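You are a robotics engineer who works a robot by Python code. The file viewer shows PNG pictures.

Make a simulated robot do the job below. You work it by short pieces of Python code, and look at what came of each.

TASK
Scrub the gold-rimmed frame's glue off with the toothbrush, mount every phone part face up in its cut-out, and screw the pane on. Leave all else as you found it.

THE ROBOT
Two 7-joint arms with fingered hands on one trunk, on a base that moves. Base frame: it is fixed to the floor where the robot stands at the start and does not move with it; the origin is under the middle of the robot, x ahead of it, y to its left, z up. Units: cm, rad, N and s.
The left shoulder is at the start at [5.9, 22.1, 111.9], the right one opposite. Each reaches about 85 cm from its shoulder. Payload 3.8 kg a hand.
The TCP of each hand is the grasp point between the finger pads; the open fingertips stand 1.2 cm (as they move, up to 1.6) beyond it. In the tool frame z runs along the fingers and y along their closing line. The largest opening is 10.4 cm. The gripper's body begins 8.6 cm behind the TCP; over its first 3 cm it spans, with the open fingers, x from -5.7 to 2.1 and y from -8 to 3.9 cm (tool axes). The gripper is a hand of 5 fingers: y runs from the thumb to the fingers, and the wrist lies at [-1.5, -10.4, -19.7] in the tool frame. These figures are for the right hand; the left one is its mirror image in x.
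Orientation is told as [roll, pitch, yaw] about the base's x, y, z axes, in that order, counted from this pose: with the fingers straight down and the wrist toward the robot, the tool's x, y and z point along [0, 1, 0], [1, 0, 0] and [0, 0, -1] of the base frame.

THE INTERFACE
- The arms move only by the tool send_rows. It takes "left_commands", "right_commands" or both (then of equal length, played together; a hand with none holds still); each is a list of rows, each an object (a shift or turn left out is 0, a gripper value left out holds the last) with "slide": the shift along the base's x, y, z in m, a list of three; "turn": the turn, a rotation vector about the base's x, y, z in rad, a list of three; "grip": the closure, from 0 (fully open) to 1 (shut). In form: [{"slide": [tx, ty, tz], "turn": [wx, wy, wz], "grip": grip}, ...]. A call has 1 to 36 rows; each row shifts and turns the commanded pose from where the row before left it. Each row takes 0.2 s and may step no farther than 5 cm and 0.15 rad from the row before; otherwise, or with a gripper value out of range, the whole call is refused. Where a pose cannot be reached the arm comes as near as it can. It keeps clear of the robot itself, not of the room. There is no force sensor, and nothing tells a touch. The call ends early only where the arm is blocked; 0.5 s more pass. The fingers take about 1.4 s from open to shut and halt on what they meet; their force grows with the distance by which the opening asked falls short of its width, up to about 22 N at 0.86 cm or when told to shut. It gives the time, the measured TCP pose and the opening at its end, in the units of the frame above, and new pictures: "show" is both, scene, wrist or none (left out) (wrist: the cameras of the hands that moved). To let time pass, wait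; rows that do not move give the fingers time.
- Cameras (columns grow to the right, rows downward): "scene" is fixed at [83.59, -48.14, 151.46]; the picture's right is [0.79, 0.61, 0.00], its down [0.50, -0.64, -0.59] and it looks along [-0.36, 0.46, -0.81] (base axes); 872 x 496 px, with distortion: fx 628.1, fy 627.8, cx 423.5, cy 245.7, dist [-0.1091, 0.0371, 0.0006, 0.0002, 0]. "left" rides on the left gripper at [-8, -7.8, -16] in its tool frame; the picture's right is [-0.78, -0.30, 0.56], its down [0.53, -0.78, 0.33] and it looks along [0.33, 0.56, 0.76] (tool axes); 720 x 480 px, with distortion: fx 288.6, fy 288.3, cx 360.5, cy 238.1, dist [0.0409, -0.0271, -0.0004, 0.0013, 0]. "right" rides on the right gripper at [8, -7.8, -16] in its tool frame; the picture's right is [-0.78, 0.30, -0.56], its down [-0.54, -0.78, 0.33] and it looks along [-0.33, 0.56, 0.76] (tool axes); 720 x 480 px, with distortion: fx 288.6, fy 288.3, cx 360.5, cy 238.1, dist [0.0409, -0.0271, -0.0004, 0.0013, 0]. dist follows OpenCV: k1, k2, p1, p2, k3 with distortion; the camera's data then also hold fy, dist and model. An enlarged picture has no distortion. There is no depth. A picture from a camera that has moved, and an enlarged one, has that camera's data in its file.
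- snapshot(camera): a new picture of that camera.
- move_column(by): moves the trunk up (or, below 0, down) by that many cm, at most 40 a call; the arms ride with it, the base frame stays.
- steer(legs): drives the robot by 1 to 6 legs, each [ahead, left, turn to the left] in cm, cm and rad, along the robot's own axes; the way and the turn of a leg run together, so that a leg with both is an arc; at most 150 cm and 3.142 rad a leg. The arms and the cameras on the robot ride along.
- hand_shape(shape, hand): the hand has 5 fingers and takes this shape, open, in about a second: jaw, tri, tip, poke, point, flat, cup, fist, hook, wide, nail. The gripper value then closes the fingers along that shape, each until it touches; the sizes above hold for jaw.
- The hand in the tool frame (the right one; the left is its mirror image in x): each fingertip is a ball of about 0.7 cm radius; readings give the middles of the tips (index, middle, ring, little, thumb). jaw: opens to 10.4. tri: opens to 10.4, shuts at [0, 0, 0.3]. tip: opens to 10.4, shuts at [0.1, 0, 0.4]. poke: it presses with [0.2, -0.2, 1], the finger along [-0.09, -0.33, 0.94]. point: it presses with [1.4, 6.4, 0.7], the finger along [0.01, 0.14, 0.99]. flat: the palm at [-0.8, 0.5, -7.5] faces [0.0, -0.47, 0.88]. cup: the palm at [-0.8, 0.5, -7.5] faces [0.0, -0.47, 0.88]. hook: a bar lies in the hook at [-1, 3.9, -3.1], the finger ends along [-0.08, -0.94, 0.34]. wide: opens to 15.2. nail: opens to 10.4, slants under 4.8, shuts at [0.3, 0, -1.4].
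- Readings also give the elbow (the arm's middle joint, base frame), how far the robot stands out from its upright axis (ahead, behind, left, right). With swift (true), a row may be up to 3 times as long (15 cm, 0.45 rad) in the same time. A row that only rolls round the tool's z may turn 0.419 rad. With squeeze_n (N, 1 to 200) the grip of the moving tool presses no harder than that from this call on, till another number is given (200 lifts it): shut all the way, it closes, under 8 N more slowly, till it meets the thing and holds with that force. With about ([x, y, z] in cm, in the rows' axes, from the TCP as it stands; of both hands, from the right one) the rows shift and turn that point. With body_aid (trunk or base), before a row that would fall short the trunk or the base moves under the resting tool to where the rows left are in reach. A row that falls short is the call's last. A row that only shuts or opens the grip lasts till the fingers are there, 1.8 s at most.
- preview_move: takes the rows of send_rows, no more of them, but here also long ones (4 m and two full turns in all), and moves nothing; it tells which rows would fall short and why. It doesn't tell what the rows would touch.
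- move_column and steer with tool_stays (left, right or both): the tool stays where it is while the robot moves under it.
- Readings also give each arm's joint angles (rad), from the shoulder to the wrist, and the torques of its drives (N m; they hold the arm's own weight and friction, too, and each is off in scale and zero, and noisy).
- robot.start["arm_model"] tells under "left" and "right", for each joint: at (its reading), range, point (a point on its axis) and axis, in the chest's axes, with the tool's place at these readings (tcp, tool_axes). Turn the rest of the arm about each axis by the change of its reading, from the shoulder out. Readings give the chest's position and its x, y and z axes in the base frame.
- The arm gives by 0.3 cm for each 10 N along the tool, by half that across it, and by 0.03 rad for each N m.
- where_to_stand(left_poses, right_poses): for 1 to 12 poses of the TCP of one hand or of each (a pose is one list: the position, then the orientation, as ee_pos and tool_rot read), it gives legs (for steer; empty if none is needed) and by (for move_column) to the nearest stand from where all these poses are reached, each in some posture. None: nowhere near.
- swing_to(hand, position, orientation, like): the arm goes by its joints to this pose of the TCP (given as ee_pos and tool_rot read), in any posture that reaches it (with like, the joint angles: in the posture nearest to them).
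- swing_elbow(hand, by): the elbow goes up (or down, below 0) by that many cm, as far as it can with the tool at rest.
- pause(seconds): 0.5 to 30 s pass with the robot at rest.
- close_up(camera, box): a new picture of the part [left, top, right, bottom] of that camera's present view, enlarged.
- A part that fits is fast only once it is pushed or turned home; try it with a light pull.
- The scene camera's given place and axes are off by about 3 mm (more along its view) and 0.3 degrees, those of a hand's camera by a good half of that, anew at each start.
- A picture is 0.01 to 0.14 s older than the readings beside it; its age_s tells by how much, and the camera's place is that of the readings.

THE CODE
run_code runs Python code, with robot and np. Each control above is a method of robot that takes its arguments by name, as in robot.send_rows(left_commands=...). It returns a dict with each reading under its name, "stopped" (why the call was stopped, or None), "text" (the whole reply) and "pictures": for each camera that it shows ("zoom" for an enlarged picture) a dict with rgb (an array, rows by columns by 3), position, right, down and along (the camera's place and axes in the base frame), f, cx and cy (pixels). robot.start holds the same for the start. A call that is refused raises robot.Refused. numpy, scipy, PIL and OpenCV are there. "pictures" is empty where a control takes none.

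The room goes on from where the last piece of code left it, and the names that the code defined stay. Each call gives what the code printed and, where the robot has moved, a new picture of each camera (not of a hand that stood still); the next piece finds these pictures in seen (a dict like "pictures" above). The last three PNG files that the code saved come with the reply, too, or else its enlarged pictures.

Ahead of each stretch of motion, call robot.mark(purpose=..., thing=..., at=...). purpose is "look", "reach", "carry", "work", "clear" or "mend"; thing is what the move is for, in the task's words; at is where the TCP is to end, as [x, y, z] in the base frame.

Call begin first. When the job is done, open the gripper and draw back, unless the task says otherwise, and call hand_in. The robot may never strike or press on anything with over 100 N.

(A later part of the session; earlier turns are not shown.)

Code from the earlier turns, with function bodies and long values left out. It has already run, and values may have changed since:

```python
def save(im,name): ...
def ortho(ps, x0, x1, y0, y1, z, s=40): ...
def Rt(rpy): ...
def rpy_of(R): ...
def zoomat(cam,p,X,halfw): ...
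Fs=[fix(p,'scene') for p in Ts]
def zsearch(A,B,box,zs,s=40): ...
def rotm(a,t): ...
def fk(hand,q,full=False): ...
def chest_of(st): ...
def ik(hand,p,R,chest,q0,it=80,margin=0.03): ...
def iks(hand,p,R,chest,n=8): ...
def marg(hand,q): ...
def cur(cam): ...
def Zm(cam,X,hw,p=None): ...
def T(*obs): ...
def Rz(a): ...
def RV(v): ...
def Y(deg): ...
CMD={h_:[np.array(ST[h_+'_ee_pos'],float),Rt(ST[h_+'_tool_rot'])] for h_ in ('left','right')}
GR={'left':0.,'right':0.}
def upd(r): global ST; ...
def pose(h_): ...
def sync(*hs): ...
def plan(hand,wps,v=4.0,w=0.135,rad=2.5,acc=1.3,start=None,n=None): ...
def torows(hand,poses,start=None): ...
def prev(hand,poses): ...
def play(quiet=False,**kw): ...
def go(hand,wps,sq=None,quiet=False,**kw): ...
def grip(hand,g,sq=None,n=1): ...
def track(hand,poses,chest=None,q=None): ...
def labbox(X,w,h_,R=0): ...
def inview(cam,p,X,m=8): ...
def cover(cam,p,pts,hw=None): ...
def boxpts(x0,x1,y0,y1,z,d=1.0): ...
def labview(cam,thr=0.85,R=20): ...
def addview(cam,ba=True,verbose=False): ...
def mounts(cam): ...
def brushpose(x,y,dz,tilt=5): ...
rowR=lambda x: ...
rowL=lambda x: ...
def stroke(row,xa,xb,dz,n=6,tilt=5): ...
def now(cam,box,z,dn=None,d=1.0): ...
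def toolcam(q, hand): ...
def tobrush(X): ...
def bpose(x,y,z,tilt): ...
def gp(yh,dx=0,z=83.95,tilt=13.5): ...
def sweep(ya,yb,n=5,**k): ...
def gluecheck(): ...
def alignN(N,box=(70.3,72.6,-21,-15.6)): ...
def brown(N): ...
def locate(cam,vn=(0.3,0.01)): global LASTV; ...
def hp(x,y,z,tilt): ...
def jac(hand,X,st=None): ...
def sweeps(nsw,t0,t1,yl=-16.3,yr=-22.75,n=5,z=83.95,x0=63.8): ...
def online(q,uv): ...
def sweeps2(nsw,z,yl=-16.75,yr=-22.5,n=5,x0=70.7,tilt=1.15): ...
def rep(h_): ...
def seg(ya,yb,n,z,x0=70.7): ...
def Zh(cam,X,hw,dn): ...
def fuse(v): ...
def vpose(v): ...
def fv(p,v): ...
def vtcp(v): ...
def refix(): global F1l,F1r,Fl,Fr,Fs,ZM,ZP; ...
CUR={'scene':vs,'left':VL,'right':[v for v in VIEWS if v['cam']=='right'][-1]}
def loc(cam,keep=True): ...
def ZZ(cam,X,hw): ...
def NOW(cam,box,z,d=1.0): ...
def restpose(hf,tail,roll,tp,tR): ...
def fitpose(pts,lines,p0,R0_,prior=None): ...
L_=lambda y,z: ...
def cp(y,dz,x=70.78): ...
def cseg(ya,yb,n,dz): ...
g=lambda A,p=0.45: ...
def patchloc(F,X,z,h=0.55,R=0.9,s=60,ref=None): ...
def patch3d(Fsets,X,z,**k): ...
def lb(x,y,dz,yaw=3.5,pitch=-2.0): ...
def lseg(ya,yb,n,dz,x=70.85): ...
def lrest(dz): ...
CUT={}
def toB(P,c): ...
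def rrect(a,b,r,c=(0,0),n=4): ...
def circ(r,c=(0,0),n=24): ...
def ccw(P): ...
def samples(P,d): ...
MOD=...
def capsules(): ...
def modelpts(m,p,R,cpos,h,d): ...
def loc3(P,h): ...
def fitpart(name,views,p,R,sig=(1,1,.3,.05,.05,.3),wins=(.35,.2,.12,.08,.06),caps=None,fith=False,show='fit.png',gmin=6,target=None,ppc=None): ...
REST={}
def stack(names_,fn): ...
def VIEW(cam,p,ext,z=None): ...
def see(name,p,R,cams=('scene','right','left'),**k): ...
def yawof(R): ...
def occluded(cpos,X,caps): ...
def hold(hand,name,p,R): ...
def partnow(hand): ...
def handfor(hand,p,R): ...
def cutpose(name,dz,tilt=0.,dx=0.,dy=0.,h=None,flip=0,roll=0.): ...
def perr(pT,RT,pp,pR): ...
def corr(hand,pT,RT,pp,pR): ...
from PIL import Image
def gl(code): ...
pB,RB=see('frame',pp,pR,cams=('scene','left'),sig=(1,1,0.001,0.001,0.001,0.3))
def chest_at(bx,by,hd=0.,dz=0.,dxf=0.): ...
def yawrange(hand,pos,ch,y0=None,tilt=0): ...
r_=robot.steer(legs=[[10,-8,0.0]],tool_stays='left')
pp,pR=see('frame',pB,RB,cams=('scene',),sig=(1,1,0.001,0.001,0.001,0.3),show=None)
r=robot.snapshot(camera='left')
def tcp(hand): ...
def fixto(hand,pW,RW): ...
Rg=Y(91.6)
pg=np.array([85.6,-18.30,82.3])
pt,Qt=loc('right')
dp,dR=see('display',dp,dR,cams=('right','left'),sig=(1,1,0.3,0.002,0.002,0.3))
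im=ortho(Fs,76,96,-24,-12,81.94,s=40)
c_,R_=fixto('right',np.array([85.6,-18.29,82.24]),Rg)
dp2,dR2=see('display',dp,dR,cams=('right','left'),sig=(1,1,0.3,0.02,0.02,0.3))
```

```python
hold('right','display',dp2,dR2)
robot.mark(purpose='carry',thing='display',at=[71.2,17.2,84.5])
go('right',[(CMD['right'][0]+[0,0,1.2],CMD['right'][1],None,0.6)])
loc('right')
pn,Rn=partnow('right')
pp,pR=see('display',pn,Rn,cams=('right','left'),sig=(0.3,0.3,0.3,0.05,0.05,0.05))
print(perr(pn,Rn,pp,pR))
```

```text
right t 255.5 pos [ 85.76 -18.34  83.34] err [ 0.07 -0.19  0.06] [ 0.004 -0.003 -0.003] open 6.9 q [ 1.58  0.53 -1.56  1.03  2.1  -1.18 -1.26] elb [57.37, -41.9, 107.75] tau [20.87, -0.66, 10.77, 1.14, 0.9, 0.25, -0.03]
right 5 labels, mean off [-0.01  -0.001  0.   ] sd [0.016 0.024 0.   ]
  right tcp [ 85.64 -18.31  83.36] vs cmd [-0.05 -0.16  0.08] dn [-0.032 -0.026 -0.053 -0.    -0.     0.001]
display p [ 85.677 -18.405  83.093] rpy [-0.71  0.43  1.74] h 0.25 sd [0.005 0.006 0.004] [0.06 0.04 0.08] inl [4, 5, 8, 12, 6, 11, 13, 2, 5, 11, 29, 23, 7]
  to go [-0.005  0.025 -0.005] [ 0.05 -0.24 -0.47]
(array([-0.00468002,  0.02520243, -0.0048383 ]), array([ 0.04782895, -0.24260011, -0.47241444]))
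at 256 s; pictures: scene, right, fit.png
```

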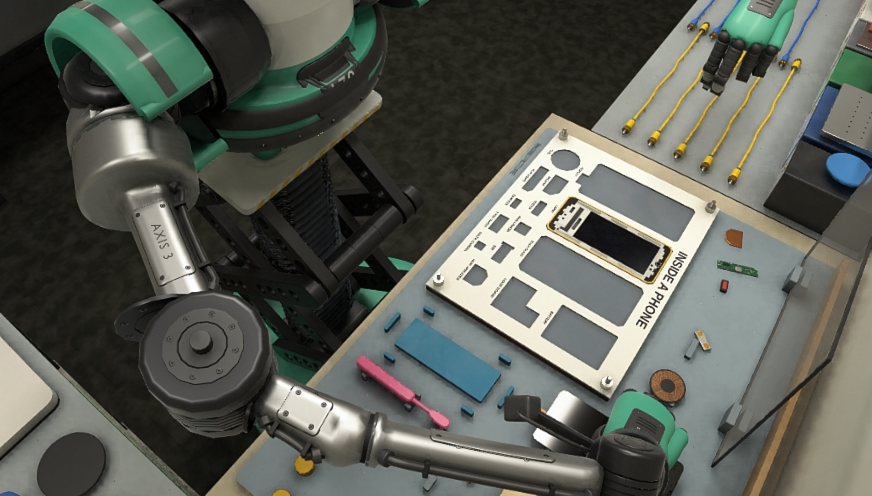

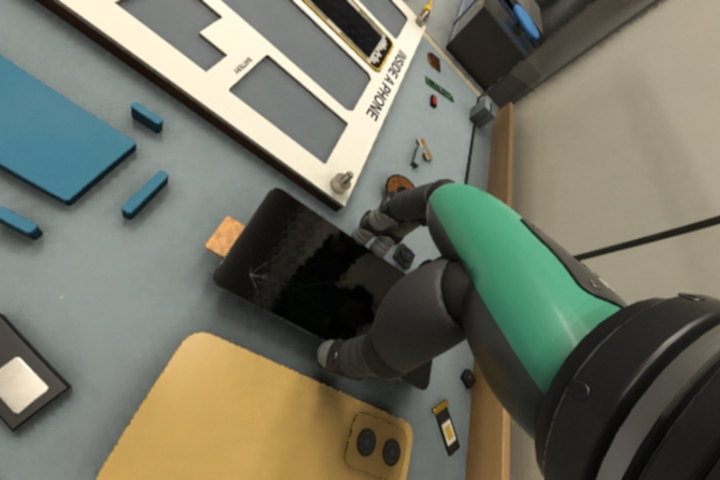

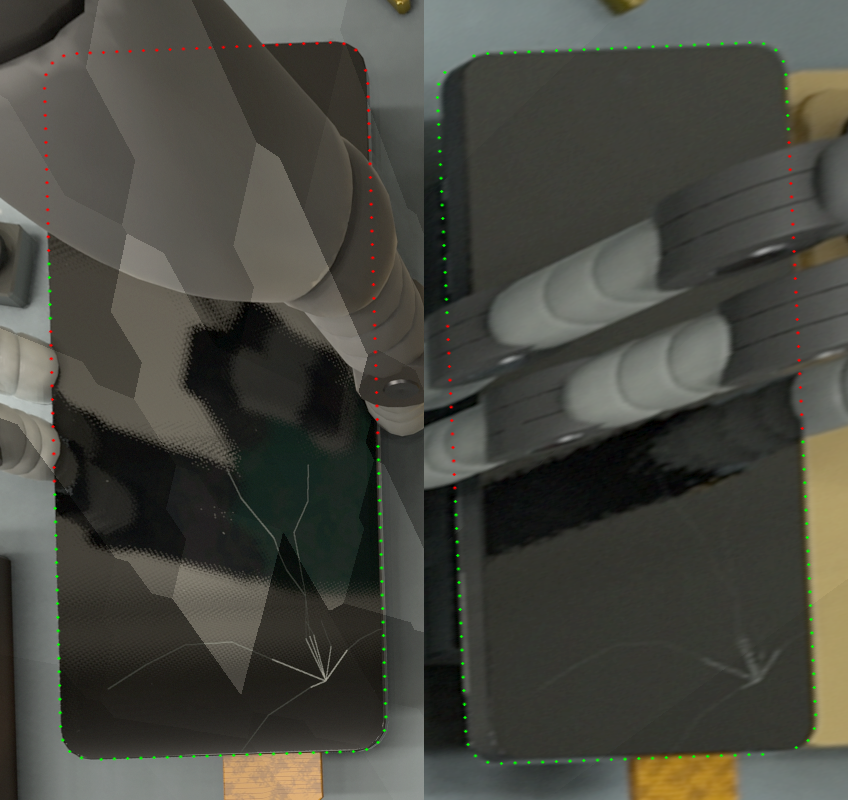

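```python
hold('right','display',pp,pR)
pT,RT=cutpose('display',1.55,8,dx=-0.15)
c_,R_=corr('right',pT,RT,pp,pR)
cs,Rs=CMD['right']
wps=[(cs+[-0.5,0.5,4.2],Rs,None,2.0),(np.array([c_[0]+1,c_[1]-4,87.6]),R_,None,3.5),(c_+[0,0,1.2],R_,None,2.0),(c_,R_,None,0.8)]
ps=plan('right',wps); print(len(ps),c_); print(prev('right',ps))
robot.mark(purpose='carry',thing='display',at=[float(x) for x in c_])
go('right',wps)
loc('right')
pn,Rn=partnow('right')
pp,pR=see('display',pn,Rn,sig=(0.3,0.3,0.3,0.05,0.05,0.05))
print(perr(pn,Rn,pp,pR)); print(perr(pT,RT,pp,pR))
```

```text
17 [71.12599991 17.44318222 84.28856623]
every row is in reach
right t 259.5 pos [71.28 17.34 84.36] err [ 0.15 -0.1   0.07] [0.001 0.001 0.002] open 6.91 q [ 1.59 -0.19 -1.63  0.92  1.95 -0.95 -0.62] elb [58.67, -21.36, 107.82] tau [18.83, -1.96, 9.72, 1.4, 0.63, 0.85, 0.02]
right 6 labels, mean off [0.049 0.07  0.   ] sd [0.005 0.018 0.   ]
  right tcp [71.31 17.4  84.34] vs cmd [ 0.18 -0.04  0.05] dn [-0.035  0.005  0.035  0.    -0.    -0.   ]
display p [71.347 17.262 84.067] rpy [0.87 7.87 2.51] h 0.25 sd [0.004 0.004 0.006] [0.08 0.06 0.05] inl [53, 3, 7, 9, 13, 7, 10, 13, 3, 3, 2, 14, 11, 4, 18, 4, 4, 1, 5]
  to go [-0.033  0.05   0.007] [-0.86  0.16 -0.41]
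(array([-0.03333598,  0.04981604,  0.00725445]), array([-0.86232896,  0.1610648 , -0.41076908]))
  to go [-0.27  -0.061  0.031] [-0.87  0.1  -0.78]
(array([-0.26978485, -0.06122098,  0.03069863]), array([-0.87031291,  0.0956157 , -0.77706265]))
at 260 s; pictures: scene, right, fit.png
```

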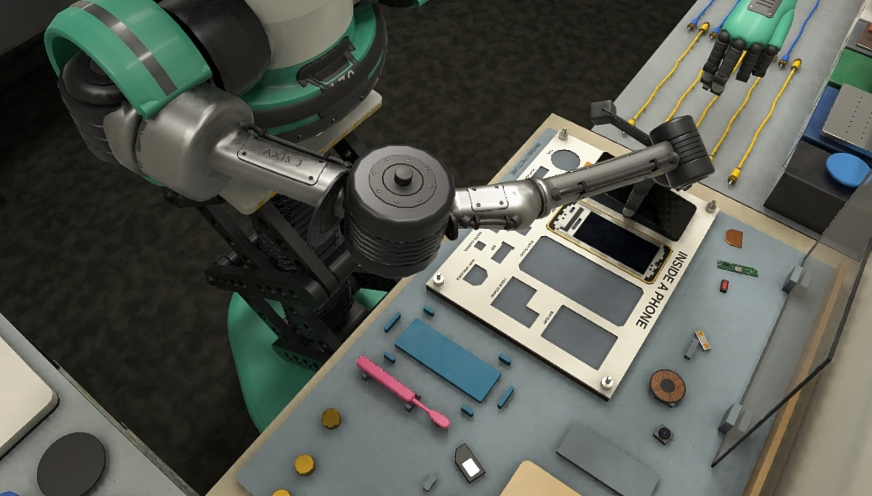

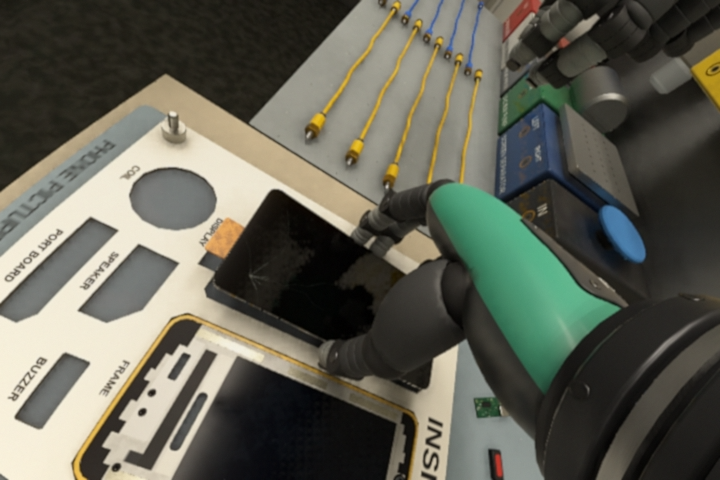

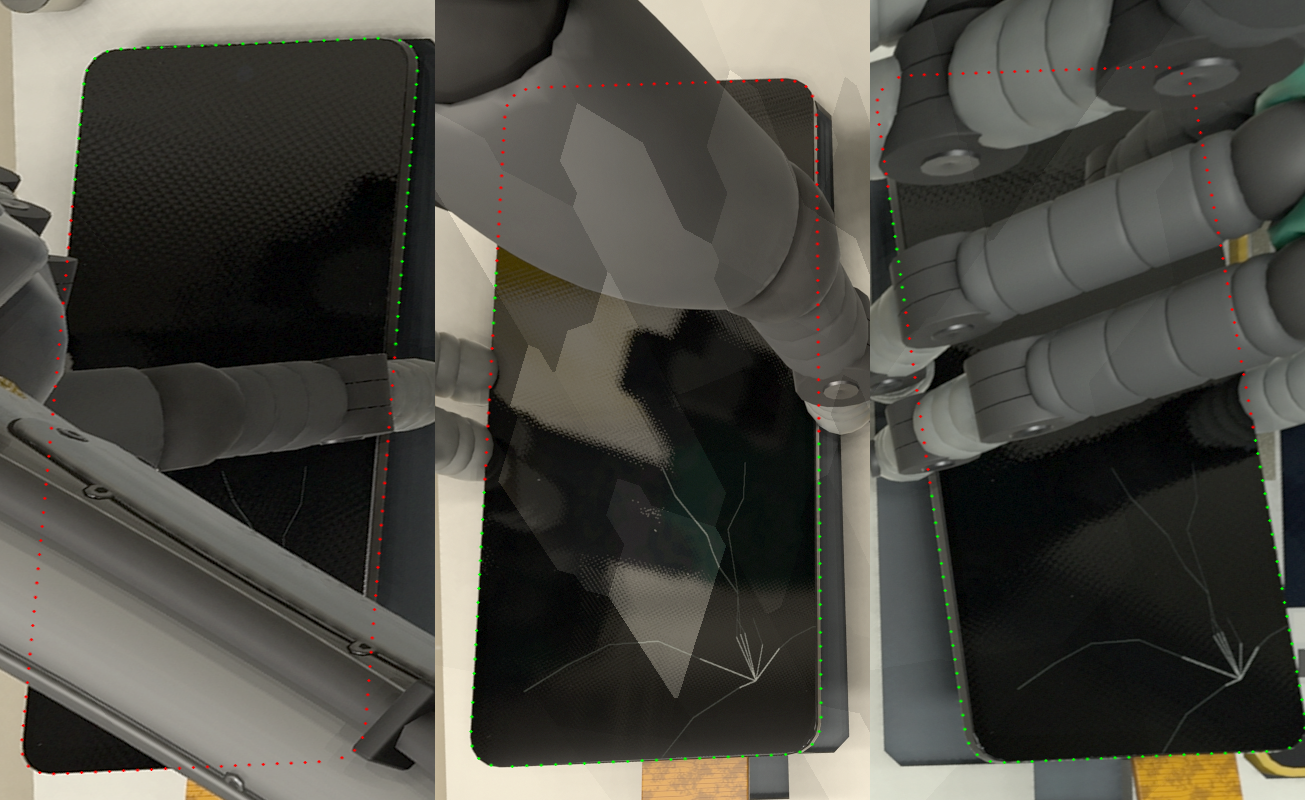

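```python
hold('right','display',pp,pR)
pT,RT=cutpose('display',0.92,8,dx=-0.06)
c_,R_=corr('right',pT,RT,pp,pR)
robot.mark(purpose='carry',thing='display',at=[float(x) for x in c_])
go('right',[(c_+[0,0,0.45],R_,None,0.25),(c_,R_,None,0.25)],rad=0.15)
loc('right')
pn,Rn=partnow('right')
pp,pR=see('display',pn,Rn,sig=(0.3,0.3,0.3,0.05,0.05,0.05))
print(perr(pn,Rn,pp,pR)); print(perr(pT,RT,pp,pR))
```

```text
right t 260.7 pos [70.86 17.18 83.71] err [-0.09 -0.2   0.02] [-0.002  0.004  0.002] open 6.91 q [ 1.6  -0.19 -1.65  0.93  1.94 -0.94 -0.58] elb [59.01, -21.21, 107.66] tau [18.78, -1.18, 9.52, 1.3, 0.54, 0.92, 0.06]
right 5 labels, mean off [-0.14   0.026  0.   ] sd [0.006 0.003 0.   ]
  right tcp [70.99 17.36 83.76] vs cmd [ 0.04 -0.03  0.08] dn [ 0.143 -0.     0.05   0.     0.    -0.   ]
display p [70.998 17.206 83.537] rpy [-0.55  7.84  0.7 ] h 0.25 sd [0.004 0.004 0.005] [0.08 0.07 0.05] inl [3, 16, 33, 2, 6, 7, 15, 6, 2, 1, 10, 13, 2, 4, 2, 13, 11, 6, 17, 8, 5, 1, 7]
  to go [ 0.035  0.006 -0.046] [0.37 0.31 0.8 ]
(array([ 0.0346163 ,  0.00587767, -0.04552834]), array([0.37077764, 0.31106055, 0.79969758]))
  to go [ 0.171 -0.016 -0.069] [0.54 0.17 0.84]
(array([ 0.17083676, -0.01559369, -0.06910593]), array([0.53988737, 0.17203686, 0.83552153]))
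at 261 s; pictures: scene, right, fit.png
```

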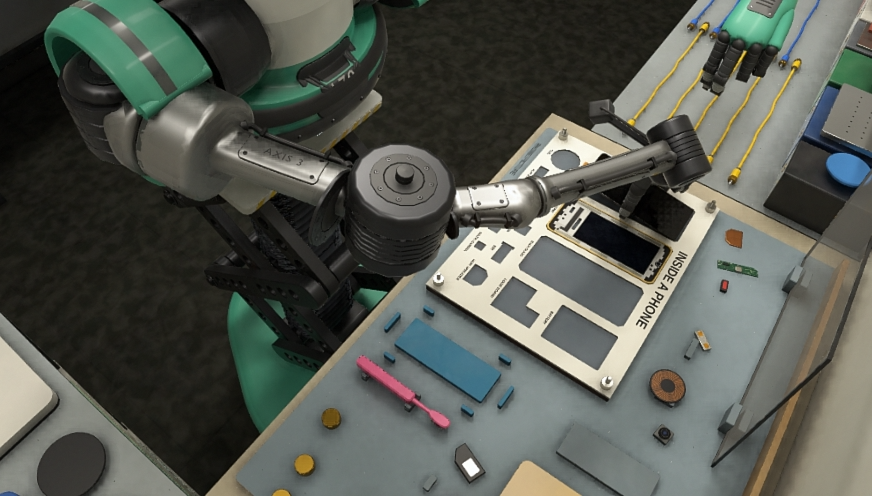

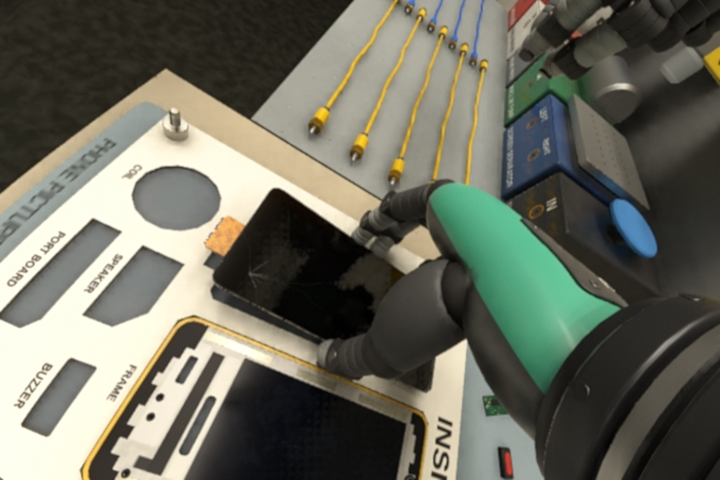

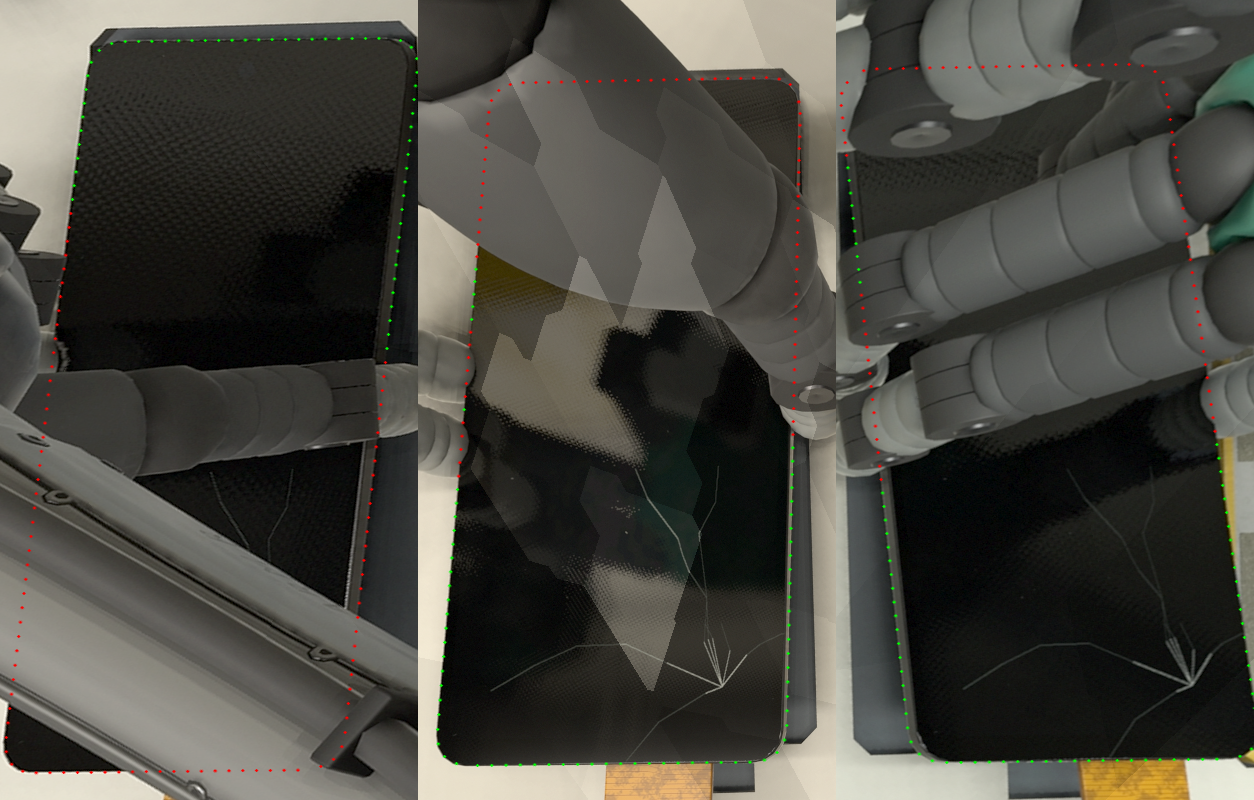

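```python
hold('right','display',pp,pR)
pT,RT=cutpose('display',0.9,8,dx=0.13)
RTm=Rz(np.radians(-0.25))@RT
c_,R_=corr('right',pT,RTm,pp,pR)
robot.mark(purpose='carry',thing='display',at=[float(x) for x in c_])
cs,Rs=CMD['right']
go('right',[(cs+[0.1,0,0.0],R_,None,0.1),(c_,R_,None,0.12)],rad=0.05)
loc('right')
pn,Rn=partnow('right')
pp,pR=see('display',pn,Rn,sig=(0.3,0.3,0.3,0.05,0.05,0.05))
print(perr(pn,Rn,pp,pR)); print(perr(pT,RT,pp,pR))
```

```text
right t 261.7 pos [71.28 17.19 83.69] err [-0.03 -0.18  0.09] [-0.001 -0.002  0.   ] open 6.9 q [ 1.58 -0.19 -1.64  0.92  1.94 -0.95 -0.61] elb [58.74, -21.53, 107.2] tau [18.01, -1.67, 9.95, 1.02, 0.57, 0.6, -0.02]
right 6 labels, mean off [-0.06  0.11  0.  ] sd [0.015 0.011 0.   ]
  right tcp [71.34 17.26 83.72] vs cmd [ 0.03 -0.11  0.12] dn [ 0.056  0.034 -0.02   0.     0.    -0.001]
display p [71.338 17.126 83.471] rpy [0.3  7.64 1.69] h 0.25 sd [0.004 0.004 0.006] [0.09 0.06 0.05] inl [23, 27, 2, 8, 8, 14, 5, 2, 11, 13, 2, 4, 1, 12, 5, 7, 17, 8, 5, 1, 6]
  to go [ 0.007 -0.012  0.025] [-0.24  0.01 -0.33]
(array([ 0.00748712, -0.01210023,  0.02481239]), array([-0.24285244,  0.0127116 , -0.3336177 ]))
  to go [ 0.024  0.075 -0.024] [-0.31  0.35 -0.03]
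(array([ 0.02393758,  0.07455179, -0.0237212 ]), array([-0.31169812,  0.34886431, -0.03402228]))
at 262 s; pictures: scene, right, fit.png
```

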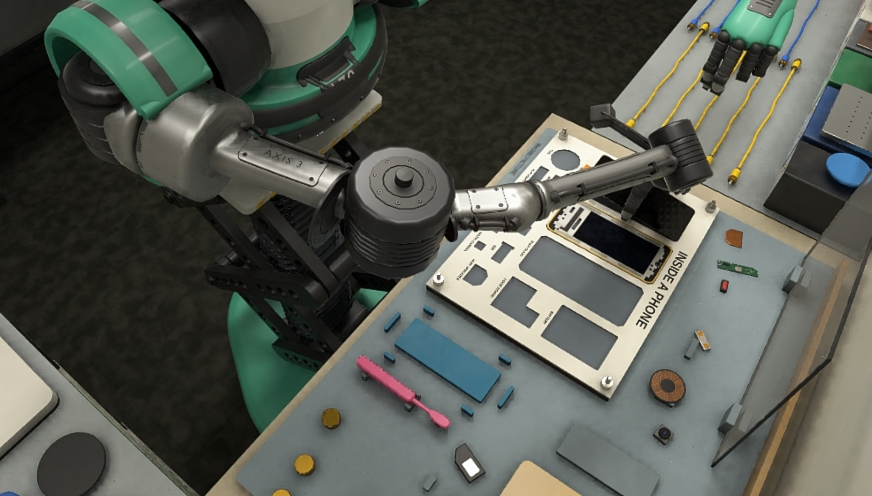

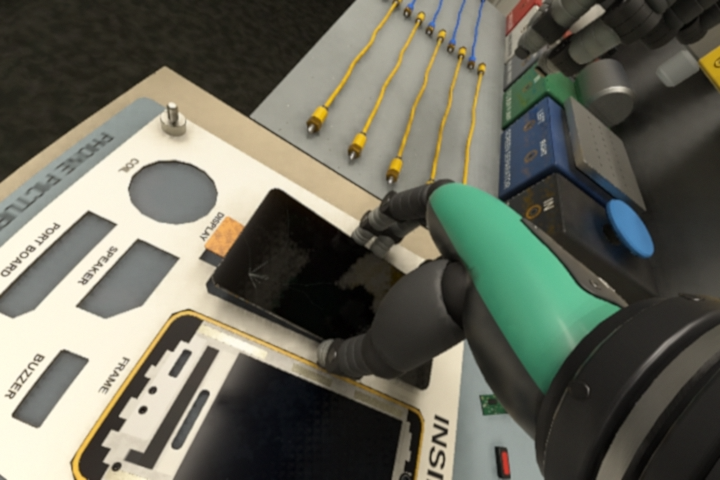

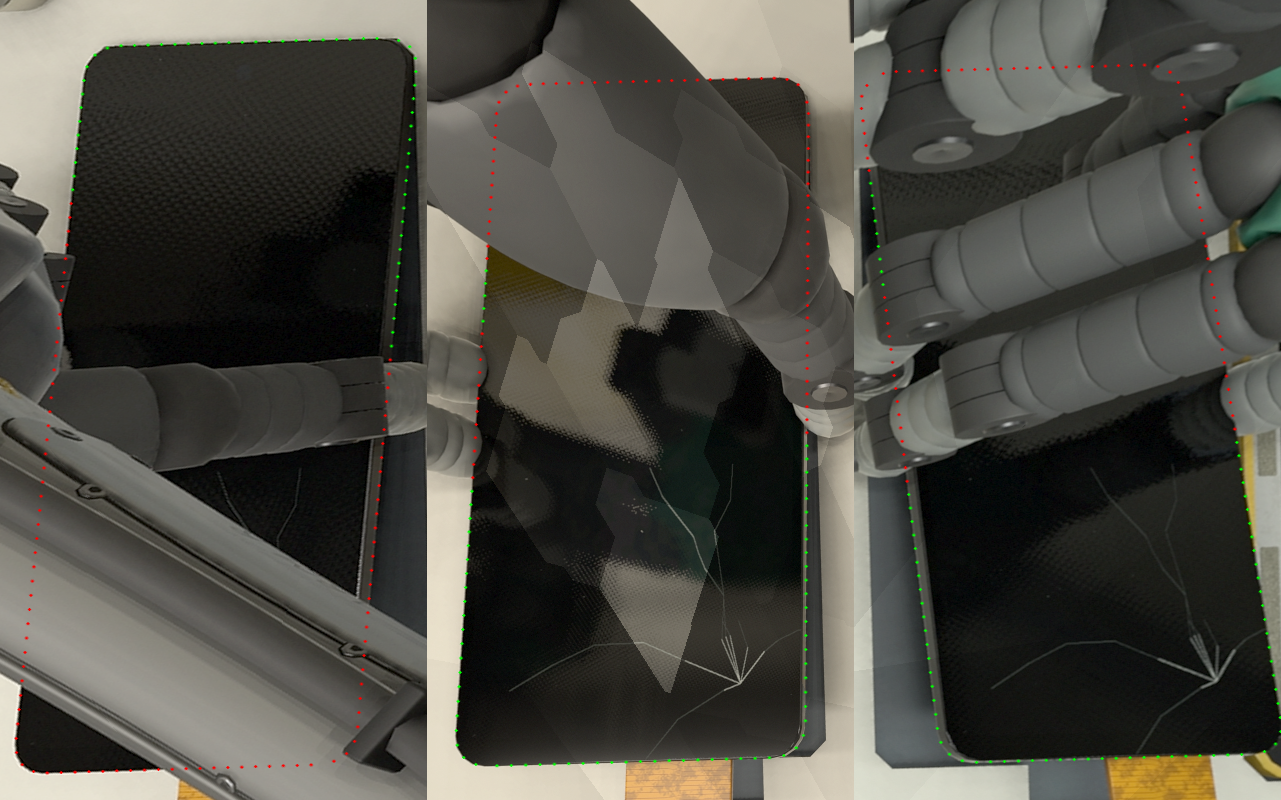

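```python
cs,Rs=CMD['right']
go('right',[(cs+[0.0,0.12,-0.03],Rs,None,0.1)])
loc('right')
pp,pR=see('display',pp,pR,sig=(0.3,0.3,0.3,0.05,0.05,0.05))
e,ea=perr(pT,RT,pp,pR)
if abs(e[1]+0.01)+abs(np.radians(ea[2]))*8<0.075 and e[0]<0.08:
    robot.mark(purpose='clear',thing='display',at=[float(x) for x in CMD['right'][0]])
    grip('right',0.28,sq=200)
    loc('right')
    pS,RS=cutpose('display',-0.3,0)
    pp,pR=see('display',pS,RS,sig=(0.3,0.3,0.3,0.05,0.05,0.05))
    print(perr(pS,RS,pp,pR))
```

```text
right t 262.4 pos [71.34 17.31 83.67] err [ 0.03 -0.18  0.1 ] [-0.001 -0.002  0.   ] open 6.9 q [ 1.58 -0.19 -1.64  0.91  1.94 -0.95 -0.61] elb [58.85, -21.23, 107.17] tau [18.09, -1.84, 9.48, 1.47, 0.58, 0.9, 0.08]
right 5 labels, mean off [-0.184 -0.03   0.   ] sd [0.017 0.019 0.   ]
  right tcp [71.29 17.41 83.63] vs cmd [-0.02 -0.09  0.06] dn [ 0.036 -0.003  0.09  -0.     0.001  0.   ]
display p [71.304 17.263 83.386] rpy [0.26 7.86 1.24] h 0.25 sd [0.004 0.004 0.006] [0.09 0.07 0.05] inl [23, 18, 2, 5, 2, 13, 6, 2, 10, 12, 2, 6, 1, 12, 12, 7, 18, 8, 5, 6]
  to go [ 0.054 -0.063  0.062] [-0.26  0.13  0.41]
at 262 s; pictures: scene, fit.png
```

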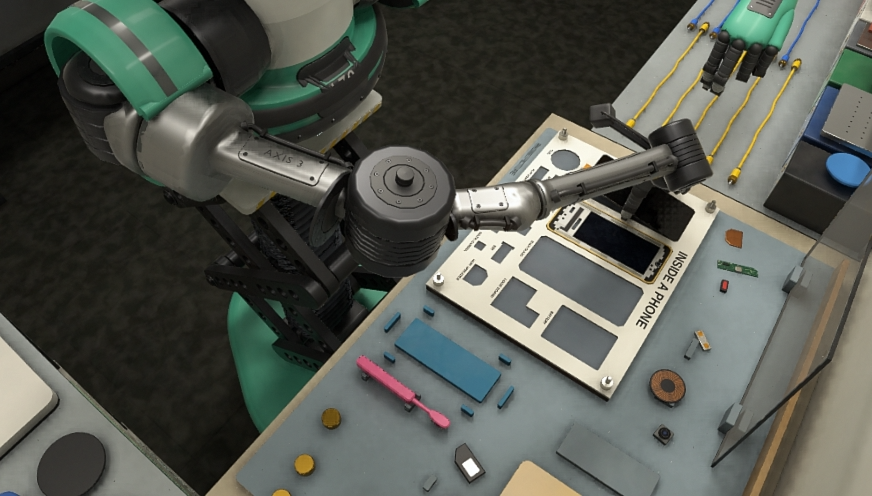

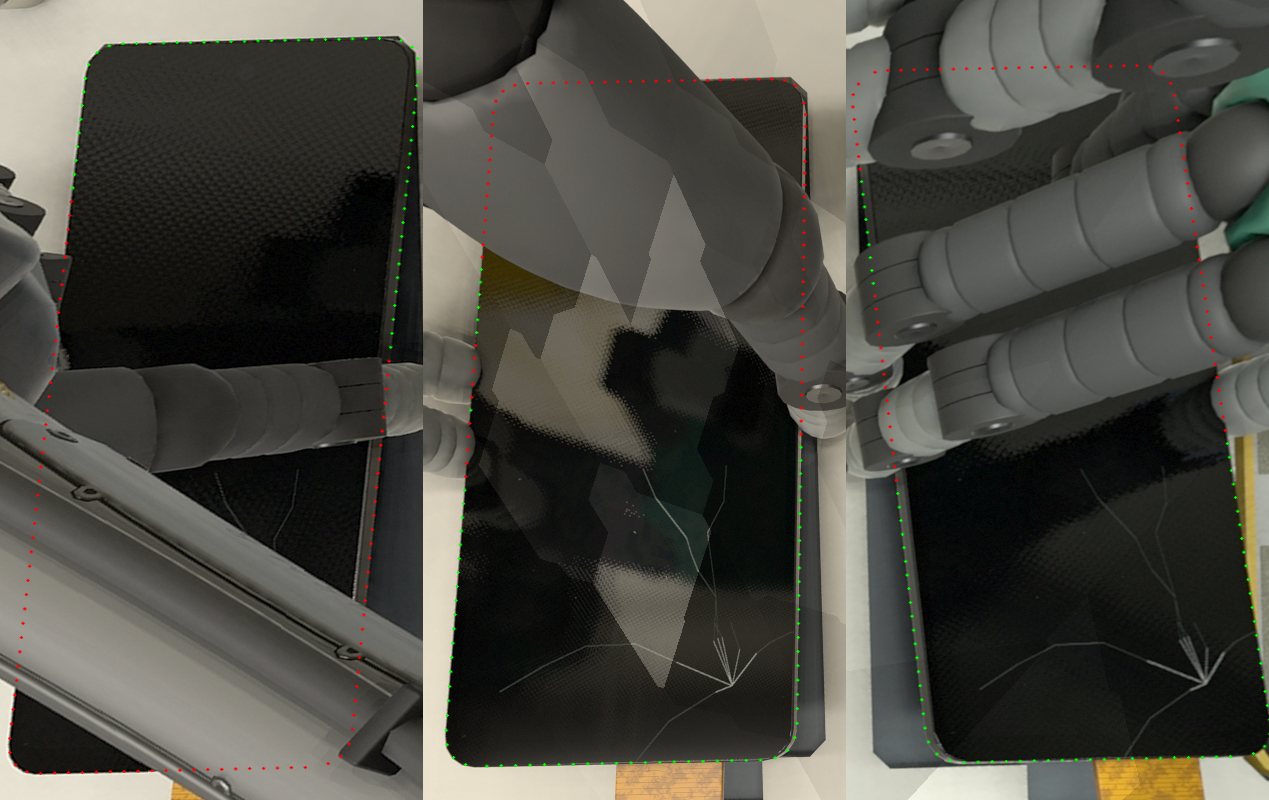

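```python
cs,Rs=CMD['right']
go('right',[(cs+[0.03,-0.055,0.0],Rs,None,0.1)])
loc('right')
pp,pR=see('display',pp,pR,sig=(0.3,0.3,0.3,0.05,0.05,0.05),show=None)
e,ea=perr(pT,RT,pp,pR)
robot.mark(purpose='clear',thing='display',at=[float(x) for x in CMD['right'][0]])
grip('right',0.28,sq=200)
loc('right')
pS,RS=cutpose('display',-0.3,0)
pp,pR=see('display',pS,RS,sig=(0.3,0.3,0.3,0.05,0.05,0.05))
print(perr(pS,RS,pp,pR))
```

```text
right t 262.7 pos [71.34 17.31 83.67] err [-0.   -0.13  0.1 ] [-0.001 -0.002  0.   ] open 6.9 q [ 1.58 -0.19 -1.64  0.91  1.94 -0.94 -0.61] elb [58.85, -21.23, 107.17] tau [18.2, -1.23, 9.49, 1.54, 0.59, 0.81, 0.05]
right 5 labels, mean off [-0.19  -0.038  0.   ] sd [0.018 0.019 0.   ]
  right tcp [71.29 17.41 83.63] vs cmd [-0.05 -0.03  0.06] dn [ 0.038 -0.008  0.095 -0.     0.001  0.   ]
display p [71.295 17.269 83.39 ] rpy [0.26 7.84 1.25] h 0.25 sd [0.005 0.005 0.006] [0.08 0.07 0.05] inl [3, 16, 18, 3, 6, 9, 14, 6, 1, 10, 13, 2, 4, 2, 13, 11, 7, 17, 8, 5, 5]
  to go [ 0.062 -0.07   0.058] [-0.26  0.15  0.4 ]
right t 263.7 pos [71.37 17.31 83.66] err [ 0.03 -0.13  0.09] [-0.001 -0.002  0.   ] open 7.41 q [ 1.58 -0.2  -1.63  0.91  1.94 -0.94 -0.62] elb [58.52, -21.0, 107.41] tau [17.98, -1.89, 9.22, 1.4, 0.56, 0.74, 0.0]
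tips [[0.88, 4.21, 0.36], [-0.82, 4.25, 0.41], [-2.45, -0.47, -6.48], [-3.62, -0.61, -6.97], [0.02, -4.6, 0.31]]
right 5 labels, mean off [-0.183 -0.035  0.   ] sd [0.017 0.018 0.   ]
  right tcp [71.32 17.42 83.62] vs cmd [-0.02 -0.02  0.05] dn [ 0.035 -0.011  0.095 -0.     0.001  0.   ]
display p [71.153 17.167 82.39 ] rpy [0.59 0.05 1.61] h 0.25 sd [0.005 0.004 0.006] [0.09 0.08 0.05] inl [0, 19, 8, 3, 3, 4, 13, 7, 1, 10, 15, 3, 15, 8, 10, 8, 19, 7, 6, 4, 5]
  to go [ 0.043  0.028 -0.14 ] [-0.59 -0.06  0.01]
(array([ 0.04278341,  0.02824965, -0.14012281]), array([-0.59225807, -0.06227318,  0.00875926]))
at 264 s; pictures: scene, right, fit.png
```

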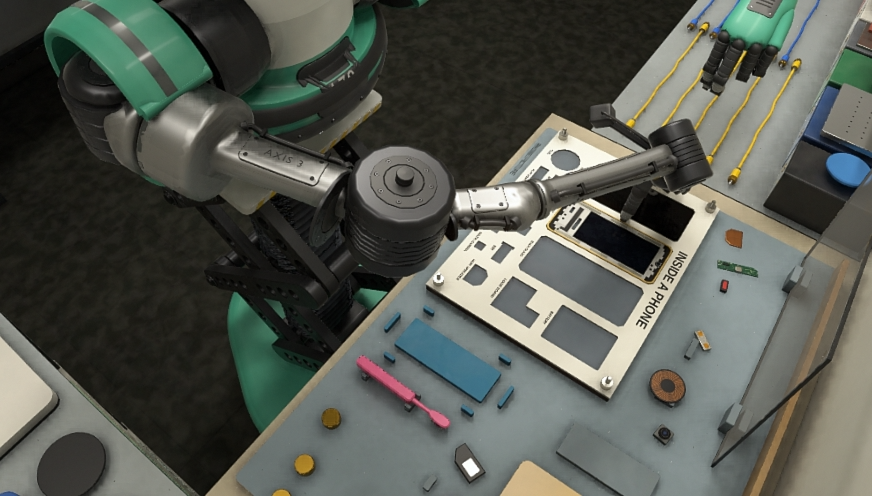

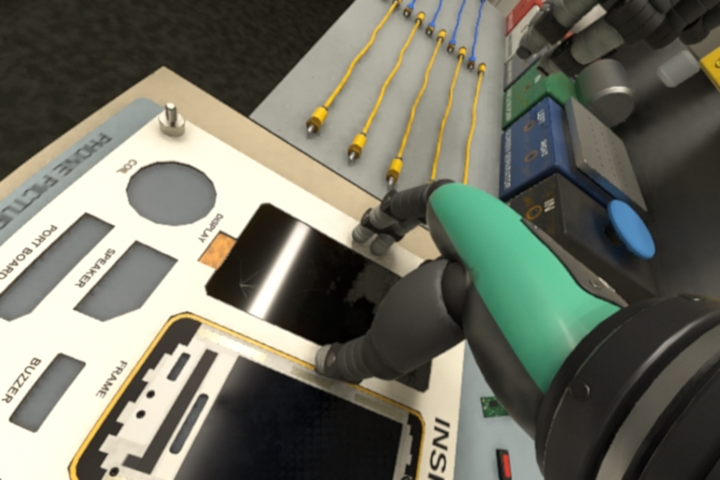

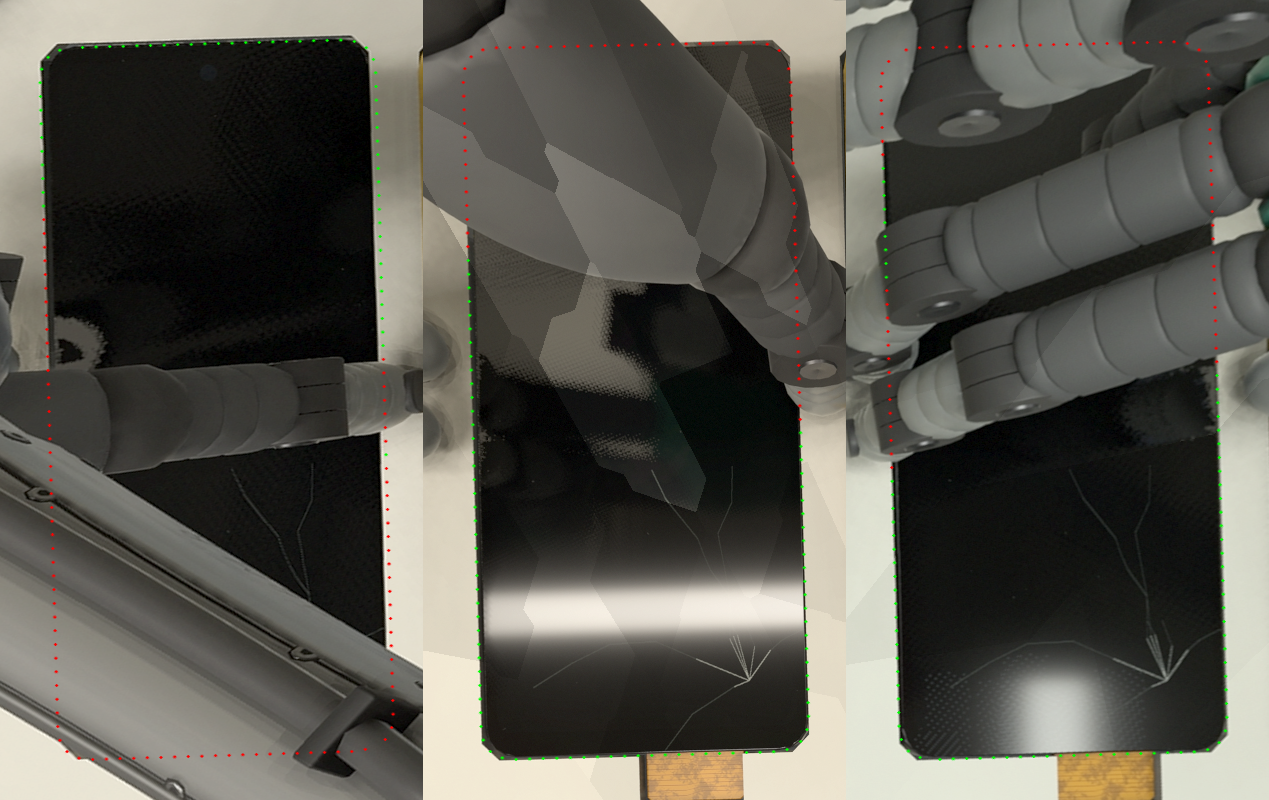

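```python
bp,bR=see('back',np.array([86.6,-27.5,81.8]),Rz(np.radians(1.5)),cams=('left','scene'),sig=(1,1,0.3,0.002,0.002,0.3),wins=(0.6,0.35,0.2,0.12,0.08,0.06))
im=ortho(NOW('left',(76,97,-34,-21),81.8),76,97,-34,-21,81.8,s=40); save(im,'a.png')
im=ortho(NOW('left',(76,101,-47,-31),81.8),76,101,-47,-31,81.8,s=40); save(im,'b.png')
print(np.round(CUT['back']['poly'],2).tolist())
```

```text
back p [ 86.463 -27.461  81.877] rpy [0.   0.01 1.71] h 0.15 sd [0.007 0.023 0.063] [0.11 0.11 0.14] inl [1, 3, 9, 7, 1, 2, 1, 1, 16]
[[7.86, -3.02], [7.86, 3.02], [7.34, 3.55], [-7.34, 3.56], [-7.87, 3.03], [-7.86, -3.03], [-7.3, -3.57], [7.32, -3.55]]
at 264 s; pictures: fit.png, a.png, b.png
```

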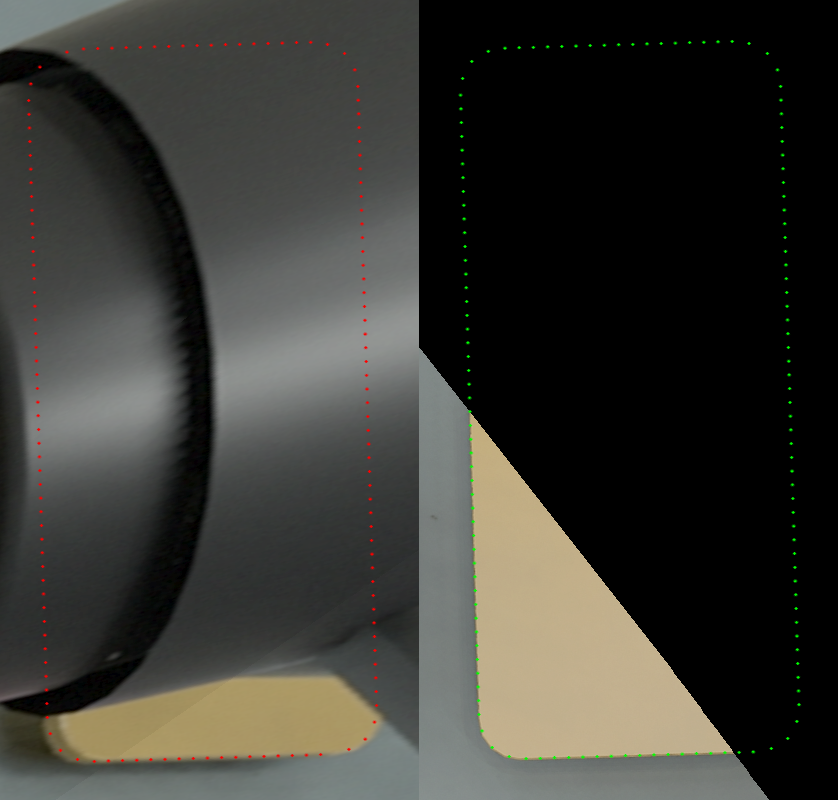

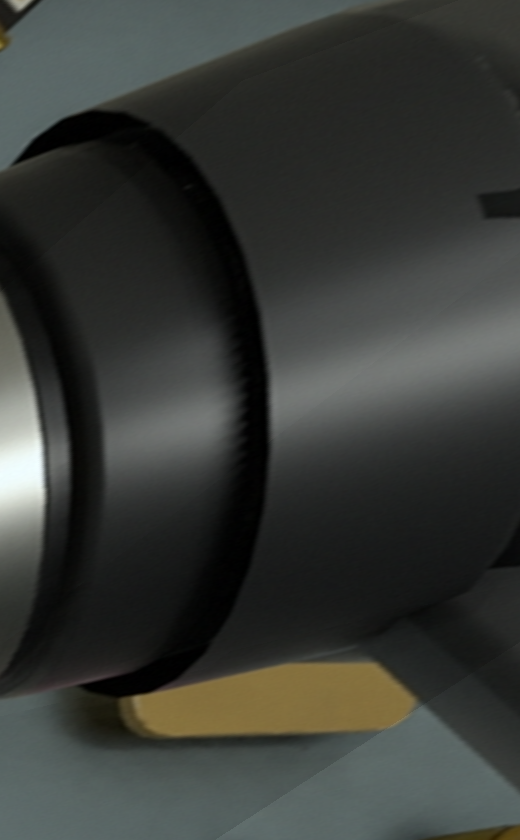

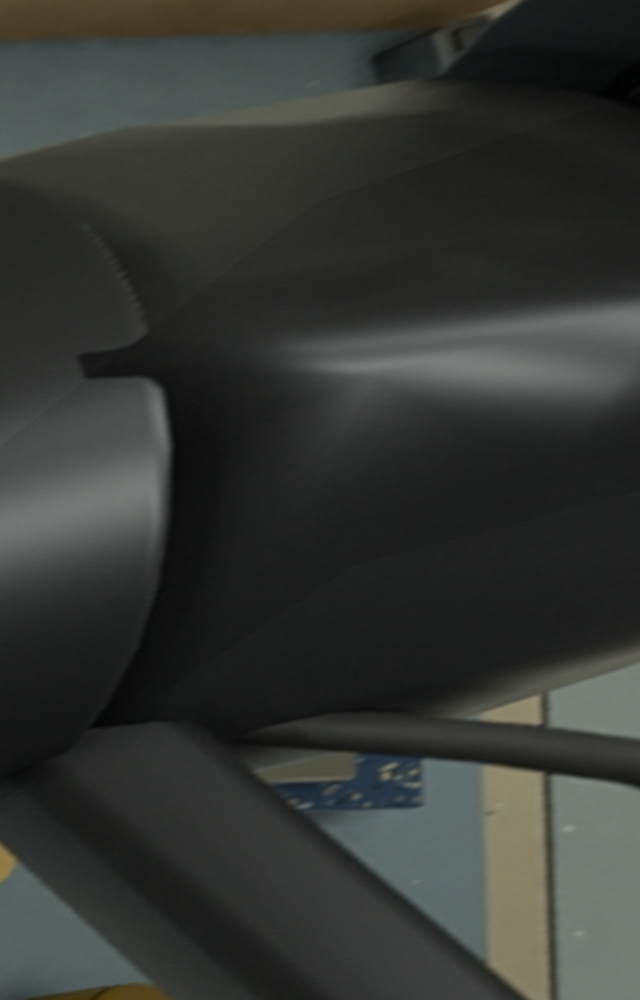

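```python
def press(hand,name,xy,zc,R,g,lift=0.5,f=0.45):
    """fingertips come in over the part and press; zc = commanded z of first contact"""
    cs,Rs=CMD[hand]
    robot.mark(purpose='work',thing=name,at=[float(xy[0]),float(xy[1]),float(zc)])
    top=max(cs[2],zc)+lift
    go(hand,[(np.array([cs[0],cs[1],top]),Rs,GR[hand],0.5),(np.array([xy[0],xy[1],top]),R,g,0.3),(np.array([xy[0],xy[1],zc-f]),R,g,0.3)],rad=0.2)
cs,Rs=CMD['right']
robot.mark(purpose='work',thing='display',at=[71.2,17.2,83.4])
go('right',[(np.array([71.25,17.3,84.1]),Y(91.6),0.55,0.3),(np.array([71.2,17.3,83.0]),Y(91.6),0.62,0.35)],rad=0.3)
robot.mark(purpose='reach',thing='back glass',at=[86.5,-27.46,82.25])
Rg=Y(91.7)
go('right',[(np.array([71.6,16.5,87.5]),Rg,None,2.5),(np.array([85.5,-25.5,88.]),Rg,0.27,4.5),(np.array([86.6,-27.3,85.5]),Rg,0.27,2),(np.array([86.6,-27.3,83.8]),Rg,0.27,1.2)],rad=2.5)
pt,Qt=loc('right'); print(pt,rpy_of(Qt))
bp,bR=see('back',bp,bR,cams=('right','left','scene'),sig=(1,1,0.3,0.002,0.002,0.3))
```

```text
right t 265.4 pos [71.16 17.26 83.41] err [-0.04 -0.04  0.41] [ 0.006  0.    -0.003] open 3.6 q [ 1.59 -0.13 -1.64  1.08  1.74 -0.86 -0.49] elb [59.1, -22.99, 107.34] tau [15.35, -0.29, 6.35, 1.08, -0.11, -0.33, -0.15]
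right t 270.0 pos [ 86.57 -27.4   83.96] err [-0.03 -0.1   0.16] [ 0.    -0.001  0.002] open 7.67 q [ 1.53  0.61 -1.4   0.9   2.05 -1.36 -1.42] elb [55.99, -44.26, 106.78] tau [20.37, -0.17, 9.27, 1.26, 0.86, 0.11, 0.06]
right 5 labels, mean off [-0.019  0.164  0.   ] sd [0.011 0.015 0.   ]
  right tcp [ 86.6  -27.41  84.04] vs cmd [-0.   -0.11  0.24] dn [-0.001  0.029 -0.012  0.     0.     0.   ]
[ 86.59627078 -27.40712936  84.03505636] [-1.25199637e-03 -6.08863519e-04  1.60245428e+00]
back p [ 86.442 -27.479  81.923] rpy [0.06 0.08 1.7 ] h 0.15 sd [0.004 0.006 0.005] [0.08 0.04 0.07] inl [2, 7, 8, 10, 6, 10, 13, 6, 15, 3, 26, 18, 28, 7, 5, 3, 1, 2, 1, 1, 2, 11]
at 270 s; pictures: scene, right, fit.png
```

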